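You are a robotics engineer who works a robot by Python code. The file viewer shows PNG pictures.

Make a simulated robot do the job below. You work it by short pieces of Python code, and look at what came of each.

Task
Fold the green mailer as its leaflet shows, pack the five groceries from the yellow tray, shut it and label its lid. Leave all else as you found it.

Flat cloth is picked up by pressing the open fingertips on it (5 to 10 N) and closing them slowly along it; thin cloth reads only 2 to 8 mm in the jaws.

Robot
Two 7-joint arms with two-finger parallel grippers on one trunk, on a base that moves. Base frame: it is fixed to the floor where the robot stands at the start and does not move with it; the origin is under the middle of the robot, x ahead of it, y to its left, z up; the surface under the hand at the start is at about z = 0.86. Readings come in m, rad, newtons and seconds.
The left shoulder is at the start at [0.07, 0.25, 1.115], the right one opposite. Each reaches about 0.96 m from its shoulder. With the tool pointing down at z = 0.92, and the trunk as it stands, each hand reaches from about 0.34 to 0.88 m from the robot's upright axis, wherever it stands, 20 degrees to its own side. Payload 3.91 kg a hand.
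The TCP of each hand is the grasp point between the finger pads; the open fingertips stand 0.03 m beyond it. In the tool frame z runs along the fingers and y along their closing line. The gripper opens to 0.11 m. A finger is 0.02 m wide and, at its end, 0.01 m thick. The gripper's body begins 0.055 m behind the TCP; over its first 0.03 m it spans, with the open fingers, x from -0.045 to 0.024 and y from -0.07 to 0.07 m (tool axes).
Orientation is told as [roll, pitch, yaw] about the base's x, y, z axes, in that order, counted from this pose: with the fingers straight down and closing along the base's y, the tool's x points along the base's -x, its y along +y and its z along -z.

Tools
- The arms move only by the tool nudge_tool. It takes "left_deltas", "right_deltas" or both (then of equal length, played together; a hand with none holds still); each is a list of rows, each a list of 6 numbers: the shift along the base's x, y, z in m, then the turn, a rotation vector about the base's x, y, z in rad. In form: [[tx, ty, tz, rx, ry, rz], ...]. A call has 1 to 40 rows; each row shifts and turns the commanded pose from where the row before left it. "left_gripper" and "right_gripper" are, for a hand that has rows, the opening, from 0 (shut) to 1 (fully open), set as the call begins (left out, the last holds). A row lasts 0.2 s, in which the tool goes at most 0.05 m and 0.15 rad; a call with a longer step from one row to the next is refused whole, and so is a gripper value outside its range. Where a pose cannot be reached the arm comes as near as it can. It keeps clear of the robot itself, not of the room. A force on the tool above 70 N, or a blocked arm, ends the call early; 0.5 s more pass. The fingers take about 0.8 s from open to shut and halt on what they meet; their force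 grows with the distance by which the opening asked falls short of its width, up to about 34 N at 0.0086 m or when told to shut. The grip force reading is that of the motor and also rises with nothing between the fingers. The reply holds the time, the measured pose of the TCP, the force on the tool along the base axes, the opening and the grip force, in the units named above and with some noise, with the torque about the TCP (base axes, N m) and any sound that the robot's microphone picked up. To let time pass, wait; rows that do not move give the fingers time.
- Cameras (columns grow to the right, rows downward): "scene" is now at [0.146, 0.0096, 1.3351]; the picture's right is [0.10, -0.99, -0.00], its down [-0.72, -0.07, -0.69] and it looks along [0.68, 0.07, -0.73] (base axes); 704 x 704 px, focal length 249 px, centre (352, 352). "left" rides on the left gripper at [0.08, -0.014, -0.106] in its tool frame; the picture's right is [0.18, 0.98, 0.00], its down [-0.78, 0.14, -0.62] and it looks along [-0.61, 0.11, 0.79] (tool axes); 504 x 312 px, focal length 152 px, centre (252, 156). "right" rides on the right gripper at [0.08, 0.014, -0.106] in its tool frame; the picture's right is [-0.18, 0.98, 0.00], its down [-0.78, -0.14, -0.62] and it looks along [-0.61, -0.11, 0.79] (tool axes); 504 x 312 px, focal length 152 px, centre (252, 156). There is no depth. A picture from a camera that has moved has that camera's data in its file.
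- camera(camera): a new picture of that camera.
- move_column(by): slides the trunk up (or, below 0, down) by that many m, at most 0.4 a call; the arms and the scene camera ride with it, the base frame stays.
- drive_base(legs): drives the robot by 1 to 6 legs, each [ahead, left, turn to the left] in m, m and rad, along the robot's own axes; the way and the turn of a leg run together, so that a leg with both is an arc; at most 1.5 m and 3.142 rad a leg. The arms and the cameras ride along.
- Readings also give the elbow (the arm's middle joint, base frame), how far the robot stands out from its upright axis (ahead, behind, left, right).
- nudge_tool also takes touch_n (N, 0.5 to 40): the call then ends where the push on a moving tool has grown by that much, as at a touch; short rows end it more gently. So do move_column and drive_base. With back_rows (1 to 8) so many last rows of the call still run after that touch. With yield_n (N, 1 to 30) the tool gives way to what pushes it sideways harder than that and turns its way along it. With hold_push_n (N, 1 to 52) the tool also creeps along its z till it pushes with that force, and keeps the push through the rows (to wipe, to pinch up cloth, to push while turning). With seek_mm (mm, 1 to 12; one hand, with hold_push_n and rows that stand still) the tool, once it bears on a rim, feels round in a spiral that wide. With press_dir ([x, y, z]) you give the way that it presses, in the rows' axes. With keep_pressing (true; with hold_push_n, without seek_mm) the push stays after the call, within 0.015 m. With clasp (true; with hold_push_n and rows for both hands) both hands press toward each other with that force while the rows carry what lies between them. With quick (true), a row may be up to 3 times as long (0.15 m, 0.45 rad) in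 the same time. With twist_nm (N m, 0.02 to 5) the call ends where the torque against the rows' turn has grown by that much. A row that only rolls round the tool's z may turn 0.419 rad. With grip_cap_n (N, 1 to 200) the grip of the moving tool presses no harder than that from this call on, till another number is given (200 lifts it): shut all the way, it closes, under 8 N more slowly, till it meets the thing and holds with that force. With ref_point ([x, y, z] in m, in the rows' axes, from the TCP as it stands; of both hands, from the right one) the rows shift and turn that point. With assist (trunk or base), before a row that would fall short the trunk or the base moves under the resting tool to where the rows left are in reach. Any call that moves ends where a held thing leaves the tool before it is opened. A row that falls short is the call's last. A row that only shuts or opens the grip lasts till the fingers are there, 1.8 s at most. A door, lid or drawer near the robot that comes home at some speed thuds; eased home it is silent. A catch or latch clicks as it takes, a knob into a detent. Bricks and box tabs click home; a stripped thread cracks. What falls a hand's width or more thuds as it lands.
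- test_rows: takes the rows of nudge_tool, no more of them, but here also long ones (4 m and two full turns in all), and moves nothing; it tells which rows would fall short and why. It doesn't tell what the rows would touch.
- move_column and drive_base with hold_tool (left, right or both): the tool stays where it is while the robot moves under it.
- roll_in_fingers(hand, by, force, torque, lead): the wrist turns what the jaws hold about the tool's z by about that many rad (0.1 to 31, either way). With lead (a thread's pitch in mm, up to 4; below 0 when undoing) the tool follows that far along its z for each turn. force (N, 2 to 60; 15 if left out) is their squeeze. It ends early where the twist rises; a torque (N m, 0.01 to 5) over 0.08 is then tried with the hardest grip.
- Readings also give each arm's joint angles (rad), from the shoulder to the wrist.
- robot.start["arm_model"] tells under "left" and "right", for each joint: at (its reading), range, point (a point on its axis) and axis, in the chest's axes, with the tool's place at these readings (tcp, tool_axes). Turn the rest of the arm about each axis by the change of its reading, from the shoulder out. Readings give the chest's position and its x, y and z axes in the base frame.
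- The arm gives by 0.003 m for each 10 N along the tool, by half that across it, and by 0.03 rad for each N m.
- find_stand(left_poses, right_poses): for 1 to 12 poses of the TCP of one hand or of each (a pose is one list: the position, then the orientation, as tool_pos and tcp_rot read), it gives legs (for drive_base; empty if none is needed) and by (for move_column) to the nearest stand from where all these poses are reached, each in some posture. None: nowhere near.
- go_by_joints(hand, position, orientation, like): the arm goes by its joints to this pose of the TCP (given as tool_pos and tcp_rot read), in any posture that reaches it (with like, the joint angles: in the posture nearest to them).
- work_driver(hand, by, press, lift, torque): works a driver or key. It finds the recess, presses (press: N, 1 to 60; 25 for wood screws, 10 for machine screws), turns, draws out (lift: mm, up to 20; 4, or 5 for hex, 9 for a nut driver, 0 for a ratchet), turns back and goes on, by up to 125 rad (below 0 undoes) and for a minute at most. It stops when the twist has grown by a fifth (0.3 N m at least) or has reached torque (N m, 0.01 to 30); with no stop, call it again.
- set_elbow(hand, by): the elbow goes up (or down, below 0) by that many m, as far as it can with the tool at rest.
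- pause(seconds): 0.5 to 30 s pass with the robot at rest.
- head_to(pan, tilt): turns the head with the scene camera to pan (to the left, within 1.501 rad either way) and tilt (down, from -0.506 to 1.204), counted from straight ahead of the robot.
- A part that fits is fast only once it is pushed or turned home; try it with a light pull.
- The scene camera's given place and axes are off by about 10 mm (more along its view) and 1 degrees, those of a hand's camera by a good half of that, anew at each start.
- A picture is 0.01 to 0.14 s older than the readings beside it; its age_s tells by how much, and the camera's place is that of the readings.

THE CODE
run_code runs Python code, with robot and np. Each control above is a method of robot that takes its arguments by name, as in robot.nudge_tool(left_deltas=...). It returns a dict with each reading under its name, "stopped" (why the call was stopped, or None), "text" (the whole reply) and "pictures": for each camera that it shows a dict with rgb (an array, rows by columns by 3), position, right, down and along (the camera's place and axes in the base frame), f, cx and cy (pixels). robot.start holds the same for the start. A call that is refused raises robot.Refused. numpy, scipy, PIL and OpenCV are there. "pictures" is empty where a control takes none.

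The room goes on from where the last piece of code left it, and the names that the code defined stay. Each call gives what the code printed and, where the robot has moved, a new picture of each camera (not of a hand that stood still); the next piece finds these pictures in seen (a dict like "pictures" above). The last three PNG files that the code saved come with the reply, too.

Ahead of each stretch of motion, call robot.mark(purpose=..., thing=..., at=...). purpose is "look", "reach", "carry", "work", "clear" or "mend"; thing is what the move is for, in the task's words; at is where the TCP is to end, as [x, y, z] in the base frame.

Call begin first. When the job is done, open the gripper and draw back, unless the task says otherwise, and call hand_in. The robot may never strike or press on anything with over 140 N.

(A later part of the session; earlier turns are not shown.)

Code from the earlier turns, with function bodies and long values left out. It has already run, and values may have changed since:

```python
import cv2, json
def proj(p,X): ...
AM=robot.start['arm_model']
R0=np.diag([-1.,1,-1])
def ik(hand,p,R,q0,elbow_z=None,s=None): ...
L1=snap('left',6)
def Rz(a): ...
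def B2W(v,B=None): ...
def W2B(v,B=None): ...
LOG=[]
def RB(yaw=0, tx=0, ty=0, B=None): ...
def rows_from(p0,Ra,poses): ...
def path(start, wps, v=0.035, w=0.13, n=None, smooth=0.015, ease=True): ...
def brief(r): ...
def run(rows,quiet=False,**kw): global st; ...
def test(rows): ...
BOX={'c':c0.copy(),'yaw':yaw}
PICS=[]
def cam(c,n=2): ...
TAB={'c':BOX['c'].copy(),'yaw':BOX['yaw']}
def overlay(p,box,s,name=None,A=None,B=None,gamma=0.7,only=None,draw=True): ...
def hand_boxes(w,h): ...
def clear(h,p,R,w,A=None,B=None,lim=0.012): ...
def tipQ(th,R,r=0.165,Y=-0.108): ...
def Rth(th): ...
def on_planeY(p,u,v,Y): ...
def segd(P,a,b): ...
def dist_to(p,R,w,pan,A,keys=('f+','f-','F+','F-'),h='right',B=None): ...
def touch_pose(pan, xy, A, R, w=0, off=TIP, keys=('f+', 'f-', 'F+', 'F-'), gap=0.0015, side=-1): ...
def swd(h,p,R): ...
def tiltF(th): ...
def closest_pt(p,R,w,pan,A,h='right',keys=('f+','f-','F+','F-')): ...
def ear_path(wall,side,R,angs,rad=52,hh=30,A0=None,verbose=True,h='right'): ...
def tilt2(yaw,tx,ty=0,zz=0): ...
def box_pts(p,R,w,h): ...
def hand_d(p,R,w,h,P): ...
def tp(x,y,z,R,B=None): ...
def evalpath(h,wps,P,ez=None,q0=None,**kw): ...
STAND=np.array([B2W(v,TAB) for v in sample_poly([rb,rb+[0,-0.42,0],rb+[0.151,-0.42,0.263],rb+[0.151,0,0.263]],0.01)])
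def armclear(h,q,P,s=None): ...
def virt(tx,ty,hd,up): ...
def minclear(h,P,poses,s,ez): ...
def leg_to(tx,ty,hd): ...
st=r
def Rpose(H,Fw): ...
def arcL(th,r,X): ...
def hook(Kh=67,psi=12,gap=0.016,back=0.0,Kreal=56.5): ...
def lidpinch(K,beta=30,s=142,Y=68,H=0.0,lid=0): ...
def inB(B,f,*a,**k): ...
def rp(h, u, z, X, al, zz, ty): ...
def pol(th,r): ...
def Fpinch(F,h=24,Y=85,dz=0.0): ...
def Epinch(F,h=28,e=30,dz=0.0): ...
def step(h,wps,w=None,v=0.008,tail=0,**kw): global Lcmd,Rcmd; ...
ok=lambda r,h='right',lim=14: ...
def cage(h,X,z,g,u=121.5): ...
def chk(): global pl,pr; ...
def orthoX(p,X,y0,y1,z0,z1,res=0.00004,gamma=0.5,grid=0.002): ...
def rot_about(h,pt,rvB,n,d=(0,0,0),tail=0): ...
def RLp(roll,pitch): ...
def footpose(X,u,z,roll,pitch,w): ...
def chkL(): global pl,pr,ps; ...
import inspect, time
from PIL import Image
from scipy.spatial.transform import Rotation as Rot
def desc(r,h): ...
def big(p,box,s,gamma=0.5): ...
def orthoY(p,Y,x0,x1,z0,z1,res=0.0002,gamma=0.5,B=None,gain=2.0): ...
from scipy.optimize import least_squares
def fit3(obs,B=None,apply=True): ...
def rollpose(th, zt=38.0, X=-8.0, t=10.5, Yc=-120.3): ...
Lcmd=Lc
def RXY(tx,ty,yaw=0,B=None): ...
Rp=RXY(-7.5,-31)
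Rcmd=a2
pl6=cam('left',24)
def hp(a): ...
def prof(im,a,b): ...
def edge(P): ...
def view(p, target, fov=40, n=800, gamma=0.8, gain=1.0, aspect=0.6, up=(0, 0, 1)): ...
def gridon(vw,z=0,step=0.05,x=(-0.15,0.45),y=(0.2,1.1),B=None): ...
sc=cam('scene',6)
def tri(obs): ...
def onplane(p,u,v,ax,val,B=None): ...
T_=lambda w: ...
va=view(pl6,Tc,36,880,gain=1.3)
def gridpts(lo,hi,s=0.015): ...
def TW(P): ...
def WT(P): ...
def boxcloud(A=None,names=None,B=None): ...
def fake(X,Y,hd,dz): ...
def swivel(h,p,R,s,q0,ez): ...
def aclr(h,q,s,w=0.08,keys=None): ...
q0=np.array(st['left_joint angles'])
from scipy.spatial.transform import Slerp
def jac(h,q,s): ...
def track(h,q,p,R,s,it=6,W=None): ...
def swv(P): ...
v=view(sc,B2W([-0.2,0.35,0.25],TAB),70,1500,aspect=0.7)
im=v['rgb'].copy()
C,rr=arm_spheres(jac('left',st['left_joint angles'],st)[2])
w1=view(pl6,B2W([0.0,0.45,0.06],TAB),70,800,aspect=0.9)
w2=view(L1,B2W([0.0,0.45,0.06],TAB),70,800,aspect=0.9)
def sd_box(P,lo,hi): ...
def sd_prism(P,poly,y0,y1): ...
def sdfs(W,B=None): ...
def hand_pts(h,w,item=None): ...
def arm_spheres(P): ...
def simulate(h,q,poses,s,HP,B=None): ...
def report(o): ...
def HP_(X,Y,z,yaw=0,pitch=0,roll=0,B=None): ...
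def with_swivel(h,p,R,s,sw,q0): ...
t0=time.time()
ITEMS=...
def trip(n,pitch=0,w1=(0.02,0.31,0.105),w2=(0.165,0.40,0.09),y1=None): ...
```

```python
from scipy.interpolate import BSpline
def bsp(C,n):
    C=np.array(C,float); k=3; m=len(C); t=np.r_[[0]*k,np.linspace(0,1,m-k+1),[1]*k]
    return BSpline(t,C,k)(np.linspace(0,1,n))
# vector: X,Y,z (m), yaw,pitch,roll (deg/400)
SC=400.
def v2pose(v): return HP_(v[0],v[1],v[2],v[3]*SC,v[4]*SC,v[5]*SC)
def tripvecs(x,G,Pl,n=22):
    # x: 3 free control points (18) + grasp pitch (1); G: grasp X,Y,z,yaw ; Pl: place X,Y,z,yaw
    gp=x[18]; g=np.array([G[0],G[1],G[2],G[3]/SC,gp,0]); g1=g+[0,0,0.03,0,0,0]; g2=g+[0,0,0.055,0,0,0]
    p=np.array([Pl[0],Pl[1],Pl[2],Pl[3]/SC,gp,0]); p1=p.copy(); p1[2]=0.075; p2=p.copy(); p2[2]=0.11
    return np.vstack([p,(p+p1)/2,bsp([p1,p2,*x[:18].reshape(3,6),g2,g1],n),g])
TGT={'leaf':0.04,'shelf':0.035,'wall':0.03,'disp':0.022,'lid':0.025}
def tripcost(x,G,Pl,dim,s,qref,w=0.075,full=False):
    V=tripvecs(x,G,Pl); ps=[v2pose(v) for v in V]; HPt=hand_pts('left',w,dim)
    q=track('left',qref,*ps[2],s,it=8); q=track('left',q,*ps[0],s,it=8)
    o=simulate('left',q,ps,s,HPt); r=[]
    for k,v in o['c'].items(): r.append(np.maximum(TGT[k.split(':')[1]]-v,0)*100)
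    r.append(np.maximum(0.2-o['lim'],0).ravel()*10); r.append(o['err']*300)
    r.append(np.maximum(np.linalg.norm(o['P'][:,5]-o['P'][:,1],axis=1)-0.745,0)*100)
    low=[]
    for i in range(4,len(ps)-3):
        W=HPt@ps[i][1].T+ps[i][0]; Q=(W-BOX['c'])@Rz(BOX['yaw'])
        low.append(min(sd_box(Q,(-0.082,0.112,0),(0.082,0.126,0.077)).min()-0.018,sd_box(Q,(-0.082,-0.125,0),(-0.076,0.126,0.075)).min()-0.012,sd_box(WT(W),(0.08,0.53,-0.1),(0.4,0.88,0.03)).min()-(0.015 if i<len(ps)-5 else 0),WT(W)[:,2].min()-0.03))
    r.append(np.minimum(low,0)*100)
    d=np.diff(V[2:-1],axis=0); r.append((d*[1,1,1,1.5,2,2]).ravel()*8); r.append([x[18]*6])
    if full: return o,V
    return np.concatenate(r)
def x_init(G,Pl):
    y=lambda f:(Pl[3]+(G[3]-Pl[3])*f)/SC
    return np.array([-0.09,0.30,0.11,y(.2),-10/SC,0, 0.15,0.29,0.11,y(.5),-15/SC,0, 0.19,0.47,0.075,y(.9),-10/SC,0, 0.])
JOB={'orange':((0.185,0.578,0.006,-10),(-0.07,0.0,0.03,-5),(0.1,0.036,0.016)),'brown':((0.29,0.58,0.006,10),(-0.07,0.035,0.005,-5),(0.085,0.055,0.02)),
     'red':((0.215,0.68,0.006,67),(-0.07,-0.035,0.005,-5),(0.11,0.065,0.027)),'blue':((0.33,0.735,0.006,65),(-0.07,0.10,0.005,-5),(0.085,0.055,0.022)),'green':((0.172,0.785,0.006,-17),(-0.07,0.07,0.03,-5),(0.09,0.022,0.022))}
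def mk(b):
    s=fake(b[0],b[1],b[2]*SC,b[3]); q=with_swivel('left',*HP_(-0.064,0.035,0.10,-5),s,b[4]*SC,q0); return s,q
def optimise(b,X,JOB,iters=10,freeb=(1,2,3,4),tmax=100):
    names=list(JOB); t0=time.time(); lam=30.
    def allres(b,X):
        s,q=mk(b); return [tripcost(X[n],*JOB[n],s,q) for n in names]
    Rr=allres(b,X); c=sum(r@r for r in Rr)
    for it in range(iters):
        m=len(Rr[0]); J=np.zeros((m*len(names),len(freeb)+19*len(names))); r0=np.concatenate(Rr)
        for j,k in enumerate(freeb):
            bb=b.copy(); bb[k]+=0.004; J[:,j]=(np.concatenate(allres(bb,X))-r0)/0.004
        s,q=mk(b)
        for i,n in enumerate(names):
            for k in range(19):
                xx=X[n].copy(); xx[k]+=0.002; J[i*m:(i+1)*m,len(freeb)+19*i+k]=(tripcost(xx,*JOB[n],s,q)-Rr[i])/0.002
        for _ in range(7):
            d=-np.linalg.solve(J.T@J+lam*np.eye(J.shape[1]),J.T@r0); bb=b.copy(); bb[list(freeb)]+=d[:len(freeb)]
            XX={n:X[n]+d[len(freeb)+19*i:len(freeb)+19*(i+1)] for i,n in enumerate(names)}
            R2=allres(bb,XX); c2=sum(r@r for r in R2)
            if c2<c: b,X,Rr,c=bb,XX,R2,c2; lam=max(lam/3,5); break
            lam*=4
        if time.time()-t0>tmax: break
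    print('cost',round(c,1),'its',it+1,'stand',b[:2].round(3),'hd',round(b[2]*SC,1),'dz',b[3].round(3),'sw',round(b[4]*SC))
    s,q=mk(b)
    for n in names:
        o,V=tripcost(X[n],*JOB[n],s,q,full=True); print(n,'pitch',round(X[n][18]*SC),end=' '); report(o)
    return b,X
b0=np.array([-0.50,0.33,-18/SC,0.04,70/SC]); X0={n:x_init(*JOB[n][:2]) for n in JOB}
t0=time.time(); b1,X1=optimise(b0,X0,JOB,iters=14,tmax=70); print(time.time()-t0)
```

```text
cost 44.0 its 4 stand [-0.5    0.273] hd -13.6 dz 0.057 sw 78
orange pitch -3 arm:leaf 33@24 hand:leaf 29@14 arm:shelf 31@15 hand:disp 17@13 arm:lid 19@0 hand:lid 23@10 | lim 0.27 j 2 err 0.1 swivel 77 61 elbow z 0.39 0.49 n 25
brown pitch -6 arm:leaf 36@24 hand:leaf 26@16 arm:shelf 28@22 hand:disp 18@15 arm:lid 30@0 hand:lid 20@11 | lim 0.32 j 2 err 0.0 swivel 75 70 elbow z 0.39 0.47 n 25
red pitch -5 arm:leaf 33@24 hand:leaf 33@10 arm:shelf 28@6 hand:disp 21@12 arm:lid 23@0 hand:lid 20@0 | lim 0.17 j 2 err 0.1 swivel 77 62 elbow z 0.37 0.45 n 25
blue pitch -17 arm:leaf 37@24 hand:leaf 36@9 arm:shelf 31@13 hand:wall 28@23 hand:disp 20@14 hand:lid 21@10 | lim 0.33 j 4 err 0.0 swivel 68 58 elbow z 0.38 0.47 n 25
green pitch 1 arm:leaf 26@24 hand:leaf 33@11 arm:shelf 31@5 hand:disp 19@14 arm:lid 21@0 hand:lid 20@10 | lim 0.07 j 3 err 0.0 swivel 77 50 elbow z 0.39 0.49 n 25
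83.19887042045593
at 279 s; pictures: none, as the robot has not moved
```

```python
b2=b1.copy(); b2[3]=0.0; b2[4]=68/SC
b2,X2=optimise(b2,X1,JOB,iters=4,freeb=(1,2,4),tmax=50)
for n in JOB: print(n,(X1[n][:18].reshape(3,6)*[1000,1000,1000,SC,SC,SC]).round(0).tolist())
```

```text
cost 44.3 its 3 stand [-0.5    0.272] hd -11.4 dz 0.0 sw 66
orange pitch -2 arm:leaf 33@24 hand:leaf 38@17 arm:shelf 32@15 hand:disp 19@13 arm:lid 24@0 hand:lid 24@11 | lim 0.18 j 3 err 0.1 swivel 66 57 elbow z 0.41 0.52 n 25
brown pitch -15 arm:leaf 38@24 hand:leaf 34@15 arm:shelf 33@22 hand:disp 21@16 arm:lid 56@0 hand:lid 24@7 | lim 0.17 j 2 err 0.0 swivel 56 60 elbow z 0.4 0.52 n 25
red pitch -2 arm:leaf 32@24 hand:leaf 36@9 arm:shelf 32@14 hand:disp 21@12 arm:lid 24@0 hand:lid 20@10 | lim 0.11 j 2 err 0.1 swivel 66 57 elbow z 0.39 0.5 n 25
blue pitch -19 arm:leaf 37@24 hand:leaf 33@12 arm:shelf 32@19 hand:wall 29@23 hand:disp 21@14 hand:lid 21@10 | lim 0.19 j 3 err 0.0 swivel 52 49 elbow z 0.38 0.54 n 25
green pitch 3 arm:leaf 11@24 hand:leaf 31@11 arm:shelf 33@13 hand:disp 17@13 arm:lid 18@0 hand:lid 0@9 | lim 0.12 j 3 err 0.0 swivel 67 56 elbow z 0.41 0.52 n 25
orange [[-118.0, 287.0, 97.0, -62.0, -6.0, 3.0], [169.0, 317.0, 99.0, -24.0, -15.0, 12.0], [248.0, 448.0, 137.0, 20.0, -42.0, -12.0]]
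brown [[-102.0, 382.0, 206.0, -28.0, 32.0, -13.0], [112.0, 224.0, 117.0, -17.0, -21.0, 9.0], [192.0, 470.0, 75.0, 44.0, 16.0, -46.0]]
red [[-119.0, 333.0, 98.0, -6.0, -5.0, -23.0], [133.0, 219.0, 105.0, 26.0, 8.0, -11.0], [178.0, 510.0, 109.0, 70.0, -3.0, -24.0]]
blue [[-194.0, 303.0, 109.0, 20.0, 24.0, -8.0], [154.0, 227.0, 111.0, 23.0, 9.0, -13.0], [163.0, 620.0, 66.0, 67.0, -15.0, -12.0]]
green [[-151.0, 249.0, 162.0, -29.0, -14.0, -13.0], [265.0, 319.0, 106.0, 5.0, -32.0, 2.0], [214.0, 471.0, 121.0, -30.0, -42.0, -5.0]]
at 279 s; pictures: none, as the robot has not moved
```

```python
print('robot now',W2B([*st['robot x, y, heading'][:2],0.86],TAB).round(3),np.degrees(st['robot x, y, heading'][2]-TAB['yaw']).round(1))
Lw=[tp(-0.015,0.1203,0.030,RB(0)),tp(-0.018,0.122,0.100,RB(0)),HP_(-0.075,0.255,0.112,-5)]
Rw=[tp(0.028,-0.1235,0.024,Rp),tp(-0.005,-0.122,0.102,RXY(-2,-14)),HP_(-0.30,-0.31,0.10,-5,-5)]
lw=path(Lcmd,Lw,v=0.04,smooth=0.02); rw=path(Rcmd,Rw,v=0.04,smooth=0.02); n=max(len(lw),len(rw))
lw=path(Lcmd,Lw,v=0.04,smooth=0.02,n=n); rw=path(Rcmd,Rw,v=0.04,smooth=0.02,n=n)
for a,b in zip(lw,rw): print((W2B(a[0])*1000).round(0),{k:v for k,v in clear('left',*a,0.04,lim=0.007).items()},'|',(W2B(b[0])*1000).round(0),{k:v for k,v in clear('right',*b,0.04,lim=0.007).items()})
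o=simulate('left',np.array(st['left_joint angles']),lw,st,hand_pts('left',0.04)); report(o); qL=o['q'][-1]
o=simulate('right',np.array(st['right_joint angles']),rw,st,hand_pts('right',0.04)); report(o); qR=o['q'][-1]
print('stand clearance',[armclear('right',q,STAND) for q in o['q'][-2:]],'right elbow',WT(o['P'][-1,3]).round(2))
rx=W2B([*st['robot x, y, heading'][:2],0.86],TAB); h0=np.degrees(st['robot x, y, heading'][2]-TAB['yaw'])
q=qL
for t in np.linspace(0,1,5): q=track('left',q,*Lw[-1],fake(rx[0],rx[1],h0,0.057*t))
for t in np.linspace(0,1,7):
    s=fake(rx[0]+(-0.5-rx[0])*t,rx[1]+(0.275-rx[1])*t,h0+(-13.6-h0)*t,0.057)
    o=simulate('left',q,[Lw[-1]],s,hand_pts('left',0.04)); q=o['q'][-1]; report(o)
    o2=simulate('right',qR,[jac('right',qR,s)[:2]],s,hand_pts('right',0.04)); print('     right',WT(jac('right',qR,s)[0]).round(2),end=' '); report(o2)
s1,qs=mk(b1); print('wanted swivel here',swv(jac('left',track('left',qs,*Lw[-1],s1,it=10),s1)[2]))
```

```text
robot now [-0.669  0.07  -0.002] -0.9
[-15. 120.  58.] {} | [  13. -121.   38.] {'f+:base': 4, 'body:eFR': 4, 'body:sR': 0, 'body:pR': -1, 'body:iR': -1, 'f+:table': 5}
[-16. 121.  74.] {} | [   5. -120.   74.] {}
[-16. 121.  90.] {} | [  -5. -121.  108.] {}
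[-17. 121. 106.] {} | [ -21. -132.  130.] {}
[-18. 124. 120.] {} | [ -45. -162.  131.] {}
[-19. 133. 129.] {} | [ -70. -193.  131.] {}
[-21. 146. 133.] {} | [ -95. -225.  131.] {}
[-23. 162. 135.] {} | [-119. -256.  130.] {}
[-25. 178. 137.] {} | [-144. -287.  130.] {}
[-27. 194. 139.] {} | [-169. -318.  130.] {}
[-29. 210. 141.] {} | [-194. -350.  130.] {}
[-30. 218. 142.] {} | [-206. -365.  130.] {}
arm:lid 37@0 hand:lid 33@0 | lim 0.64 j 6 err 0.1 swivel 79 80 elbow z 0.36 0.41 n 12
hand:lid 39@0 | lim 0.12 j 4 err 0.0 swivel -89 -85 elbow z 0.29 0.37 n 12
stand clearance [{'upper': np.float64(0.331), 'fore': np.float64(0.231), 'hand': np.float64(0.171)}, {'upper': np.float64(0.354), 'fore': np.float64(0.234), 'hand': np.float64(0.162)}] right elbow [-0.56 -0.58  0.37]
hand:lid 48@0 | lim 0.7 j 3 err 0.0 swivel 78 78 elbow z 0.44 0.44 n 1
     right [-0.3  -0.31  0.19]  | lim 0.12 j 4 err 0.0 swivel -85 -85 elbow z 0.43 0.43 n 1
hand:lid 48@0 | lim 0.68 j 4 err 0.0 swivel 79 79 elbow z 0.44 0.44 n 1
     right [-0.28 -0.29  0.19]  | lim 0.12 j 4 err 0.0 swivel -85 -85 elbow z 0.43 0.43 n 1
hand:lid 48@0 | lim 0.59 j 4 err 0.0 swivel 79 79 elbow z 0.44 0.44 n 1
     right [-0.27 -0.27  0.19]  | lim 0.12 j 4 err 0.0 swivel -85 -85 elbow z 0.43 0.43 n 1
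hand:lid 48@0 | lim 0.51 j 4 err 0.0 swivel 79 79 elbow z 0.44 0.44 n 1
     right [-0.26 -0.24  0.19]  | lim 0.12 j 4 err 0.0 swivel -85 -85 elbow z 0.43 0.43 n 1
hand:lid 48@0 | lim 0.44 j 4 err 0.0 swivel 80 80 elbow z 0.43 0.43 n 1
     right [-0.24 -0.22  0.19]  | lim 0.12 j 4 err 0.0 swivel -85 -85 elbow z 0.43 0.43 n 1
hand:lid 48@0 | lim 0.39 j 4 err 0.0 swivel 80 80 elbow z 0.43 0.43 n 1
     right [-0.23 -0.2   0.19]  | lim 0.12 j 4 err 0.0 swivel -85 -85 elbow z 0.43 0.43 n 1
arm:shelf 40@0 hand:lid 48@0 | lim 0.36 j 4 err 0.0 swivel 81 81 elbow z 0.43 0.43 n 1
     right [-0.22 -0.17  0.19]  | lim 0.12 j 4 err 0.0 swivel -85 -85 elbow z 0.43 0.43 n 1
wanted swivel here 74.04869781826704
at 279 s; pictures: none, as the robot has not moved
```

```python
Rw[-1]=HP_(-0.275,-0.325,0.10,-5,-5); Rw[0]=tp(0.028,-0.1225,0.026,Rp)
n=12; lw=path(Lcmd,Lw,v=0.04,smooth=0.02,n=n); rw=path(Rcmd,Rw,v=0.04,smooth=0.02,n=n)
rows={'left_deltas':[[0.]*6]+rows_from(*Lcmd,lw),'right_deltas':[[0,0,0.012,0,0,0]]+rows_from(Rcmd[0]+[0,0,0.012],Rcmd[1],rw)}
test(rows)
robot.mark(purpose='clear',thing='green mailer',at=list(Lw[-1][0]))
r=run(rows,left_gripper=0.045/0.11,right_gripper=0.045/0.11)
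Lcmd=Lw[-1]; Rcmd=Rw[-1]
sc=cam('scene',4); pl7=cam('left',6)
o1=overlay(sc,(340,290,560,480),4,None,only=['base','F','K','lid','tuck','wL','wR','pL','pR'],gamma=0.7)
Image.fromarray(o1).save('f.png')
print(WT(np.array(r['left_tool_pos'])).round(4),WT(Lcmd[0]).round(4))
```

```text
{'left_deltas': 13, 'right_deltas': 13} every row is in reach
t=282.1 stopped=None
 left: B=[-30.6 216.1 141. ] rpy=[ 0.  -0.1  7.3] F_B=[0.6 0.8 0.3] T_B=[ 0.04 -0.03  0.  ] w=0.0456 g=0.2 elb=[0.23 0.51 1.26]
 right: B=[-179.5 -377.5  131. ] rpy=[-0.2 -4.7  7. ] F_B=[ 0.3  0.1 -0.7] T_B=[-0.02  0.03  0.01] w=0.0445 g=0.0 elb=[ 0.2  -0.66  1.23]
 >> left joints allow a turn about the tool's z of: [3.84, -1.92] | right joints allow a turn about the tool's z of: [5.061, -0.698] | stops so far: 1, the hardest at 103 N
[-0.0754  0.2534  0.141 ] [-0.075  0.255  0.142]
at 282 s; pictures: scene, right, left, f.png
```

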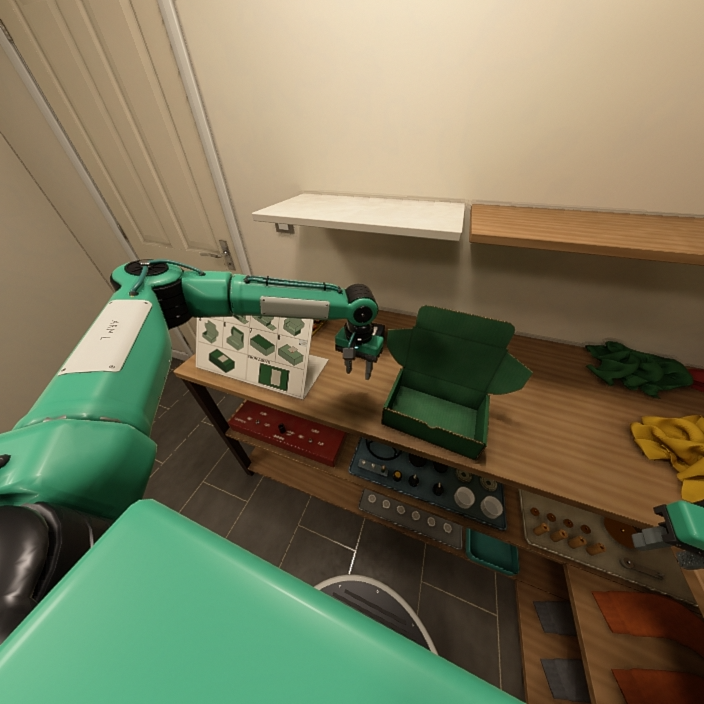

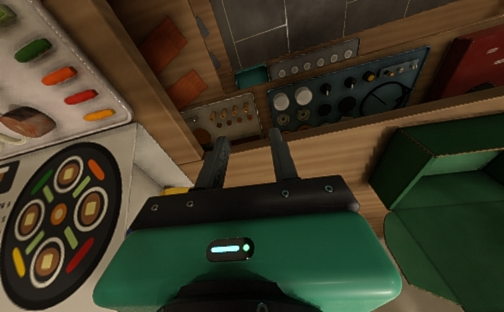

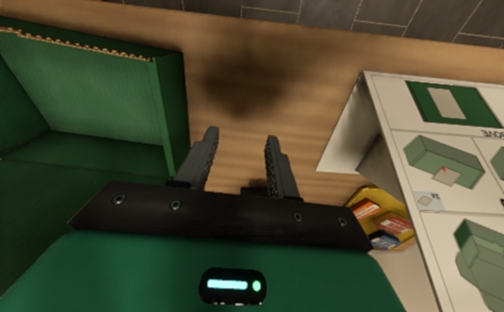

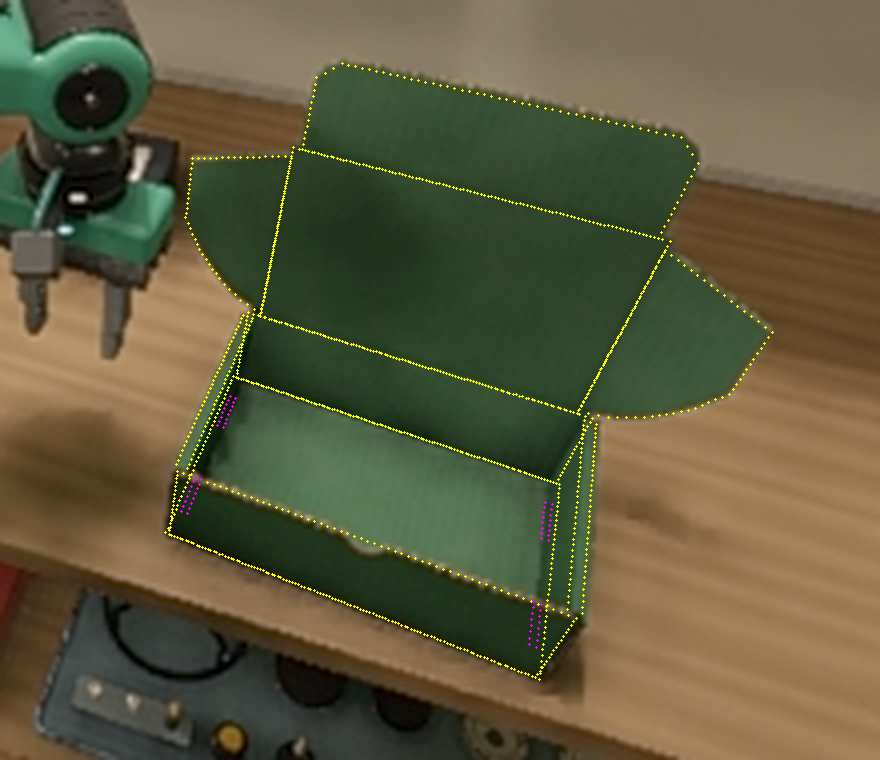

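```python
print('leg foot',onplane(sc,249,474,2,-0.862).round(3),'base rim front',onplane(sc,352,576,2,-0.862+0.25).round(3))
for u,v in [(246,457),(360,515),(510,585)]: print('bottom shelf edge',onplane(sc,u,v,2,-0.72).round(3))
leg=leg_to(-0.505,0.275,-13.6); print(leg)
robot.mark(purpose='reach',thing='groceries in the yellow tray',at=list(Lcmd[0]))
r=robot.move_column(by=0.065,hold_tool='left'); st=r; LOG.append(r); brief(r)
if r['stopped'] is None:
    r=robot.drive_base(legs=[leg_to(-0.505,0.275,-13.6)],hold_tool='left'); st=r; LOG.append(r); brief(r)
print('robot now',W2B([*st['robot x, y, heading'][:2],0.86],TAB).round(3),np.degrees(st['robot x, y, heading'][2]-TAB['yaw']).round(1),st['chest position'],st['stands out'])
print('swivel',swv(jac('left',st['left_joint angles'],st)[2]),WT(np.array(st['left_tool_pos'])).round(4),WT(jac('left',st['left_joint angles'],st)[0]).round(4))
```

```text
leg foot [-0.165  0.882 -0.862] base rim front [-0.401  0.161 -0.612]
bottom shelf edge [-0.13  0.88 -0.72]
bottom shelf edge [-0.179  0.203 -0.72 ]
bottom shelf edge [-0.204 -0.424 -0.72 ]
[0.1371452369782881, 0.22463071811295254, -0.22162067483376294]
t=283.8 stopped=None
 left: B=[-30.9 215.9 140.5] rpy=[ 0.  -0.1  7.3] F_B=[0.5 0.1 0. ] T_B=[-0.   -0.01  0.02] w=0.0456 g=0.0 elb=[0.24 0.51 1.3 ]
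 right: B=[-179.3 -377.9  197.3] rpy=[-0.5 -4.6  7. ] F_B=[-0.6  0.6  0.1] T_B=[-0.02  0.01 -0.03] w=0.0445 g=0.0 elb=[ 0.2  -0.67  1.3 ]
 >> stops so far: 1, the hardest at 103 N
t=289.7 stopped=None
 left: B=[-30.7 216.3 142.5] rpy=[0.1 0.1 7.3] F_B=[ 0.2 -0.4 -0.2] T_B=[-0.02 -0.03  0.01] w=0.0456 g=0.1 elb=[0.5  0.61 1.29]
 right: B=[-120.1 -243.1  194.8] rpy=[-0.3 -4.7 -5.4] F_B=[-0.5 -0.   0. ] T_B=[-0.01  0.04  0.02] w=0.0445 g=0.1 elb=[ 0.18 -0.47  1.3 ]
 >> stops so far: 1, the hardest at 103 N
robot now [-0.499  0.276 -0.002] -13.9 [0.0724, 0.1807, 1.3117] [0.499, 0.29, 0.514, 0.722]
swivel 81.26170363077394 [-0.0756  0.2537  0.1425] [-0.0791  0.254   0.1453]
at 290 s; pictures: scene, right
```

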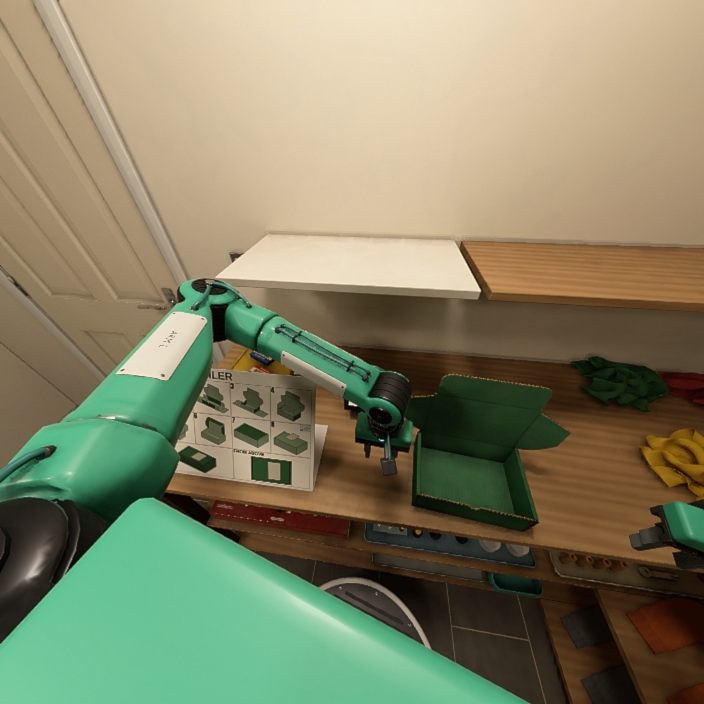

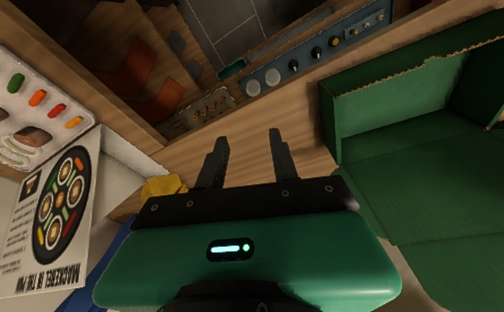

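```python
sc_old=sc; sc=cam('scene',8); pl7=cam('left',12)
Sh=B2W([0.15,0.4,0.33],TAB)
v1=view(sc_old,Sh,66,1500,aspect=0.42); v2=view(sc,Sh,90,1500,aspect=0.5)
def drawl(v,segs,col=(255,0,255),B=None):
    im=v['rgb'].copy()
    for a,b in segs:
        u=proj(v,B2W(a,B or TAB)); w=proj(v,B2W(b,B or TAB)); cv2.line(im,(int(u[0]),int(u[1])),(int(w[0]),int(w[1])),col,1)
    return im
segs=[((0.122,0.078,0.413),(0.122,0.655,0.413)),((0.122,0.078,0.439),(0.122,0.655,0.439)),((0.435,0.078,0.439),(0.435,0.655,0.439)),((0.122,0.655,0.439),(0.435,0.655,0.439)),((0.122,0.078,0.439),(0.435,0.078,0.439)),
      ((-0.13,0.414,0),(0.021,0.414,0.261)),((0.021,0.414,0.261),(0.021,0.839,0.261)),((-0.13,0.414,0),(-0.13,0.839,0)),((0.435,-0.3,0),(0.435,0.885,0))]
Image.fromarray(np.vstack([drawl(v1,segs),drawl(v2,segs)])).save('t.png')
def leafview(p,y0,y1,s0,s1,res=0.00025):
    e=np.array([0.151,0,0.261]); e/=np.linalg.norm(e)
    S_,Y_=np.meshgrid(np.arange(s1,s0,-res),np.arange(y1,y0,-res),indexing='ij')
    D=TW(np.array([-0.13,0,0])+S_[...,None]*e+Y_[...,None]*np.array([0,1,0]))-p['position']; zz=D@np.array(p['along'])
    u=p['cx']+p['f']*(D@np.array(p['right']))/zz; v=p['cy']+p['f']*(D@np.array(p['down']))/zz
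    return np.clip(cv2.remap(p['rgb'].astype(np.float32),(u-.5).astype(np.float32),(v-.5).astype(np.float32),cv2.INTER_CUBIC)*1.25,0,255).astype(np.uint8)
Image.fromarray(np.hstack([leafview(pl7,0.405,0.62,-0.01,0.31,0.0003),leafview(sc,0.405,0.74,-0.01,0.31,0.0003)])).save('leaf.png')
```

```text
at 290 s; pictures: t.png, leaf.png
```

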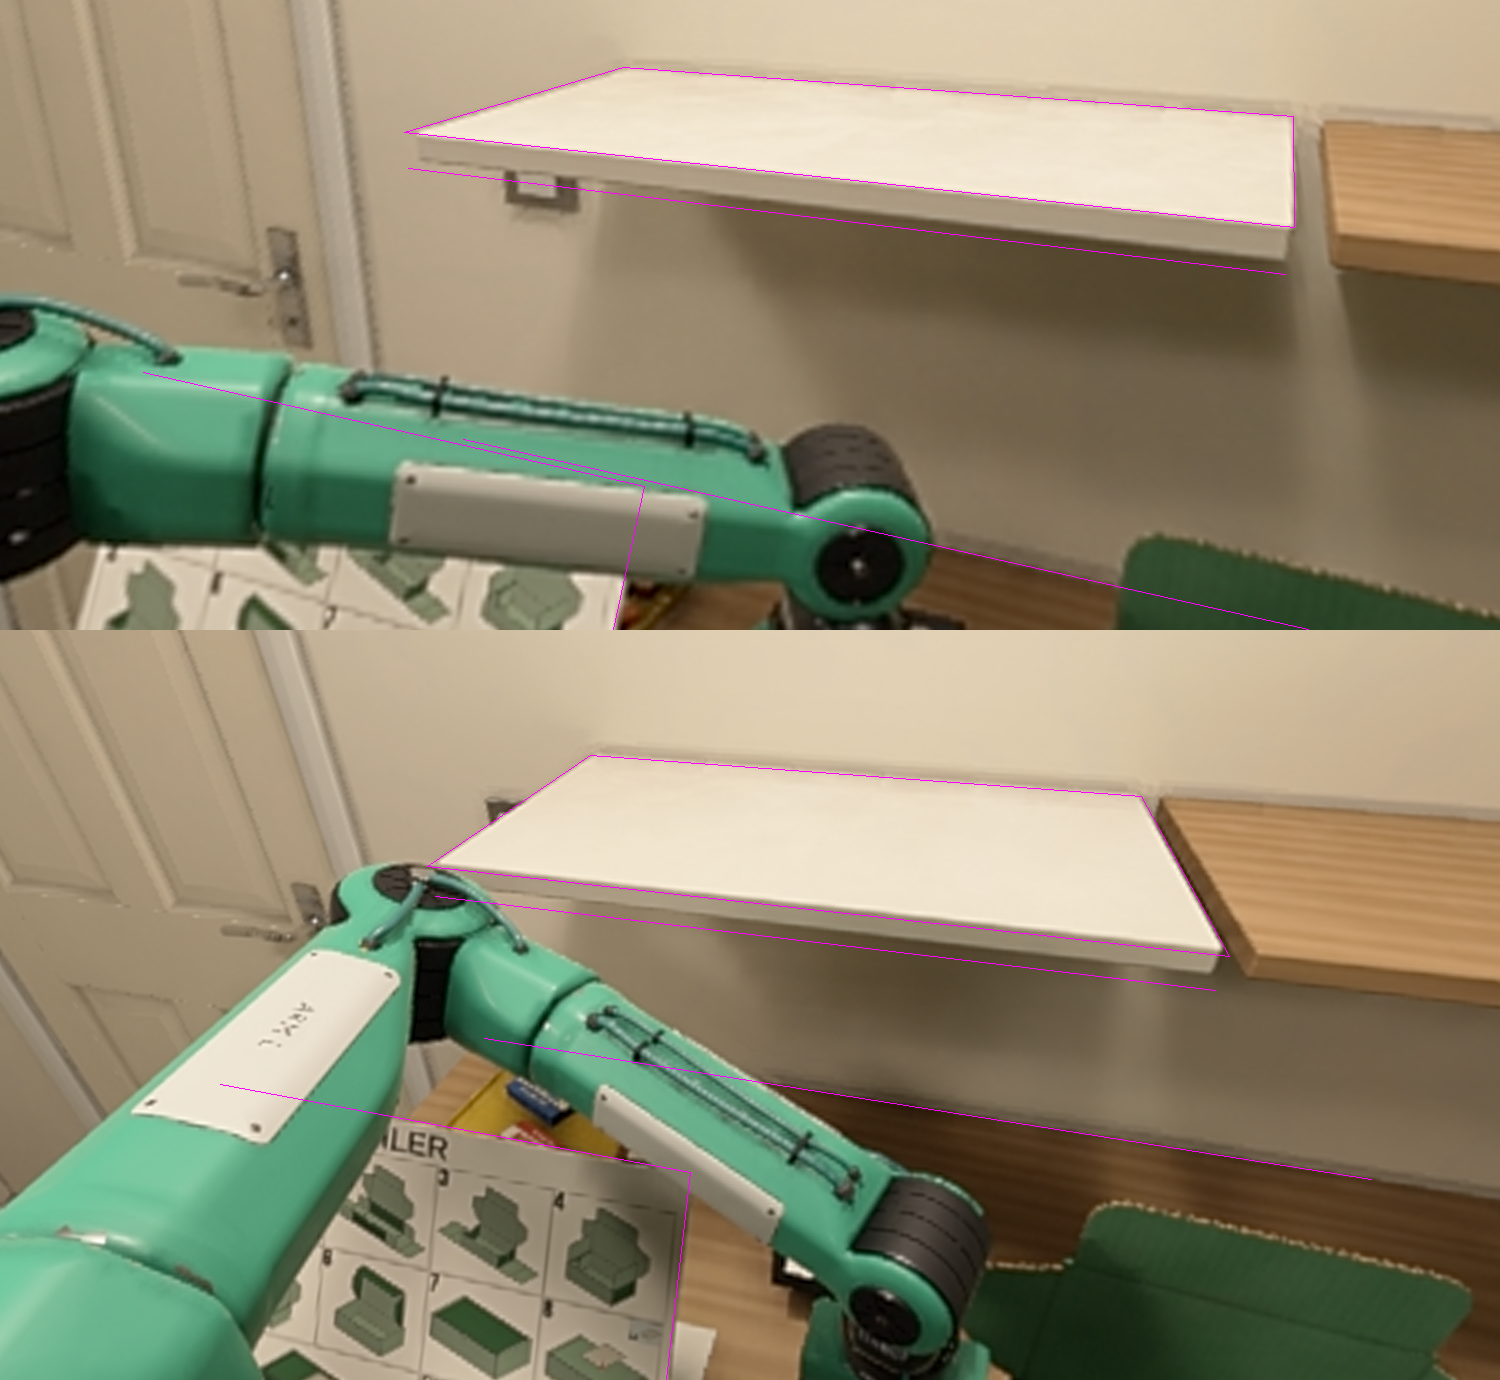

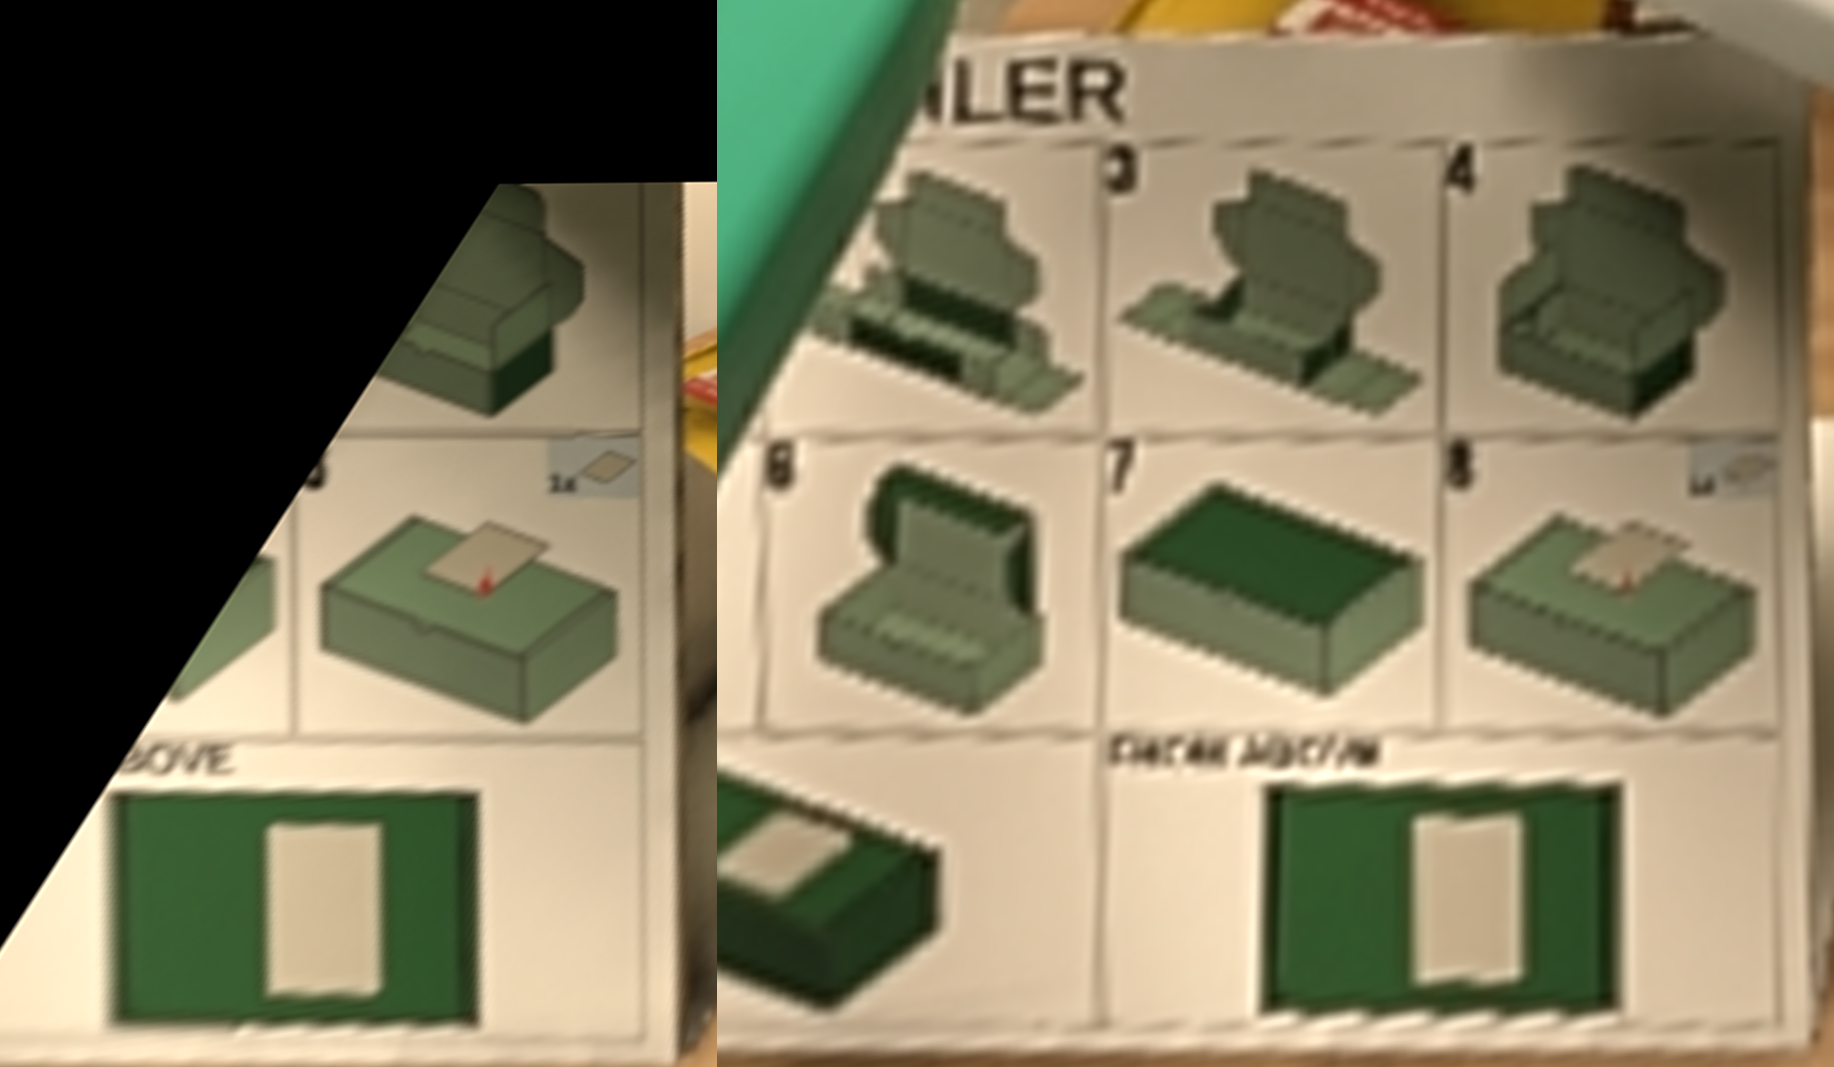

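```python
Tc=B2W([0.24,0.68,0.015],TAB)
VV=[view(pl7,Tc,30,880,gain=1.4),view(L1,Tc,32,880,gain=1.3),view(pl6,Tc,30,880,gain=1.3),view(sc,Tc,24,880,gain=1.2)]
print([W2B(v['position'],TAB).round(3) for v in VV])
def cub(c):
    X,Y,yw,l,w,h=c[:6]; z0=c[6] if len(c)>6 else 0.002
    P=np.array([[a*l/2,b*w/2,z0+k*h] for k in (0,1) for a,b in ((-1,-1),(1,-1),(1,1),(-1,1))])@Rz(np.radians(yw)).T+[X,Y,0]
    return P
EDG=[(0,1),(1,2),(2,3),(3,0),(4,5),(5,6),(6,7),(7,4),(0,4),(1,5),(2,6),(3,7)]
def drawc(v,cs,B=None,col=(0,255,255),lab=False):
    im=v['rgb'].copy()
    for c in cs:
        U=[proj(v,B2W(p,B or TAB)) for p in cub(c)]
        for a,b in EDG: cv2.line(im,(int(U[a][0]*16),int(U[a][1]*16)),(int(U[b][0]*16),int(U[b][1]*16)),col,1,cv2.LINE_AA,4)
        if lab:
            for i,u in enumerate(U): cv2.putText(im,str(i),(int(u[0])+3,int(u[1])-3),cv2.FONT_HERSHEY_SIMPLEX,0.4,(255,255,0),1)
    return im
def quad(ims): return np.vstack([np.hstack(ims[:2]),np.hstack(ims[2:])])
Image.fromarray(quad([v['rgb'] for v in VV])).save('t.png')
```

```text
[array([-0.157,  0.255,  0.241]), array([-0.127,  0.189,  0.268]), array([-0.15 ,  0.159,  0.149]), array([-0.352,  0.277,  0.683])]
at 290 s; pictures: t.png
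```

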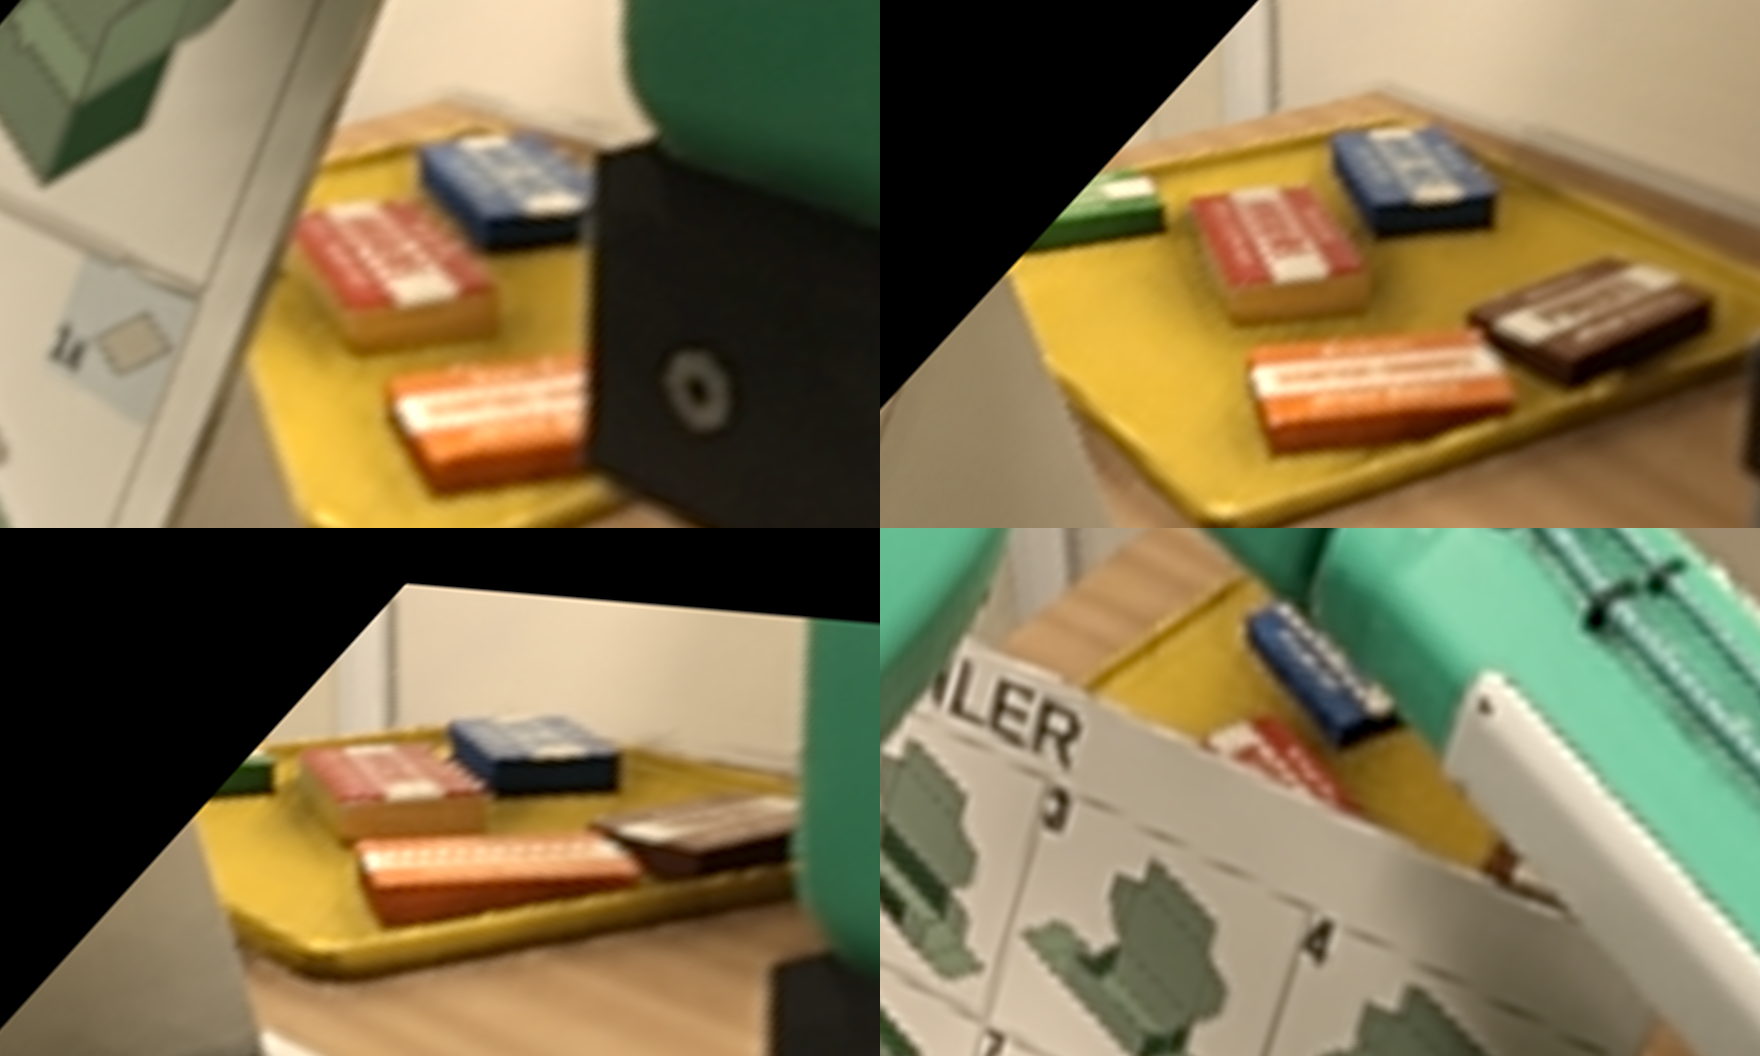

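```python
def fitc(c0,obs,fix=(),B=None,z0=0.002):
    c0=np.array(c0,float); sc_=np.array([1,1,100,1,1,1.]); fr=[i for i in range(6) if i not in fix]
    def un(x): c=c0.copy(); c[fr]+=x*sc_[fr]; return list(c)+[z0]
    def f(x):
        P=cub(un(x)); r=[]
        for v,l in obs:
            for i,uv in l.items(): r+=list((proj(v,B2W(P[i],B or TAB))-np.array(uv))/v['f']*np.linalg.norm(B2W(P[i],B or TAB)-v['position'])*1000)
        return np.r_[r,x*3]
    o=least_squares(f,np.zeros(len(fr))); c=un(o.x)
    print('XY',np.round(np.array(c[:2])*1000,1),'yaw',round(c[2],1),'lwh',np.round(np.array(c[3:6])*1000,1),'rms mm',np.sqrt((o.fun[:-len(fr)]**2).mean()).round(2))
    return c
a,b,c,d=VV
IT={}
IT['orange']=fitc((0.185,0.578,-10,0.1,0.04,0.016),[(b,{0:(395,453),4:(388,421),5:(634,396),6:(600,328),7:(370,346)}),(a,{0:(436,493),4:(428,453),7:(389,372)}),(c,{0:(385,400),4:(377,365),7:(358,313),5:(637,337)})])
IT['brown']=fitc((0.29,0.58,10,0.09,0.05,0.016),[(b,{0:(688,386),4:(686,358),5:(832,292),1:(830,322),6:(738,256),7:(590,312)}),(c,{4:(695,323),7:(590,297)})])
IT['red']=fitc((0.22,0.70,70,0.1,0.06,0.02),[(b,{7:(347,292),4:(486,272),3:(357,324),0:(487,306),6:(306,197),5:(432,185)}),(a,{7:(343,313),4:(495,286),3:(357,352),0:(498,328),6:(288,215),5:(420,198)})])
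IT['blue']=fitc((0.33,0.74,70,0.1,0.06,0.02),[(b,{7:(492,208),4:(618,194),3:(494,238),0:(614,226),6:(450,134),5:(558,124)}),(a,{7:(482,222),3:(486,252),6:(418,148),5:(530,130)}),(d,{3:(463,222),7:(462,198),6:(365,88),2:(368,112)})])
vb=view(PICS[84],B2W([0.2,0.72,0.02],TAB),26,880,gain=1.3)
IT['green']=fitc((0.17,0.79,-17,0.09,0.03,0.016),[(b,{1:(286,230),5:(284,200),6:(270,168)}),(vb,{0:(260,284),4:(258,256),1:(426,278),5:(426,251),7:(252,238)})])
Image.fromarray(quad([drawc(v,IT.values()) for v in (a,b,vb,d)])).save('t.png')
print('tray corners',onplane(b,335,508,2,0.012).round(3),onplane(b,520,122,2,0.012).round(3),onplane(b,133,270,2,0.012).round(3),onplane(b,878,290,2,0.012).round(3))
```

```text
XY [189.5 578.7] yaw -26.9 lwh [87.5 56.7 14.3] rms mm 2.22
XY [304.8 581.5] yaw 3.7 lwh [93.6 51.8 11.8] rms mm 1.38
XY [235.1 706.8] yaw 65.4 lwh [106.1  57.3  16.4] rms mm 3.02
XY [331.2 730.6] yaw 66.1 lwh [94.7 58.6 21.6] rms mm 4.02
XY [185.  811.9] yaw -16.4 lwh [89.2 44.4 14. ] rms mm 2.85
tray corners [0.097 0.544 0.012] [0.407 0.827 0.012] [0.134 0.76  0.012] [0.375 0.553 0.012]
at 290 s; pictures: t.png
```

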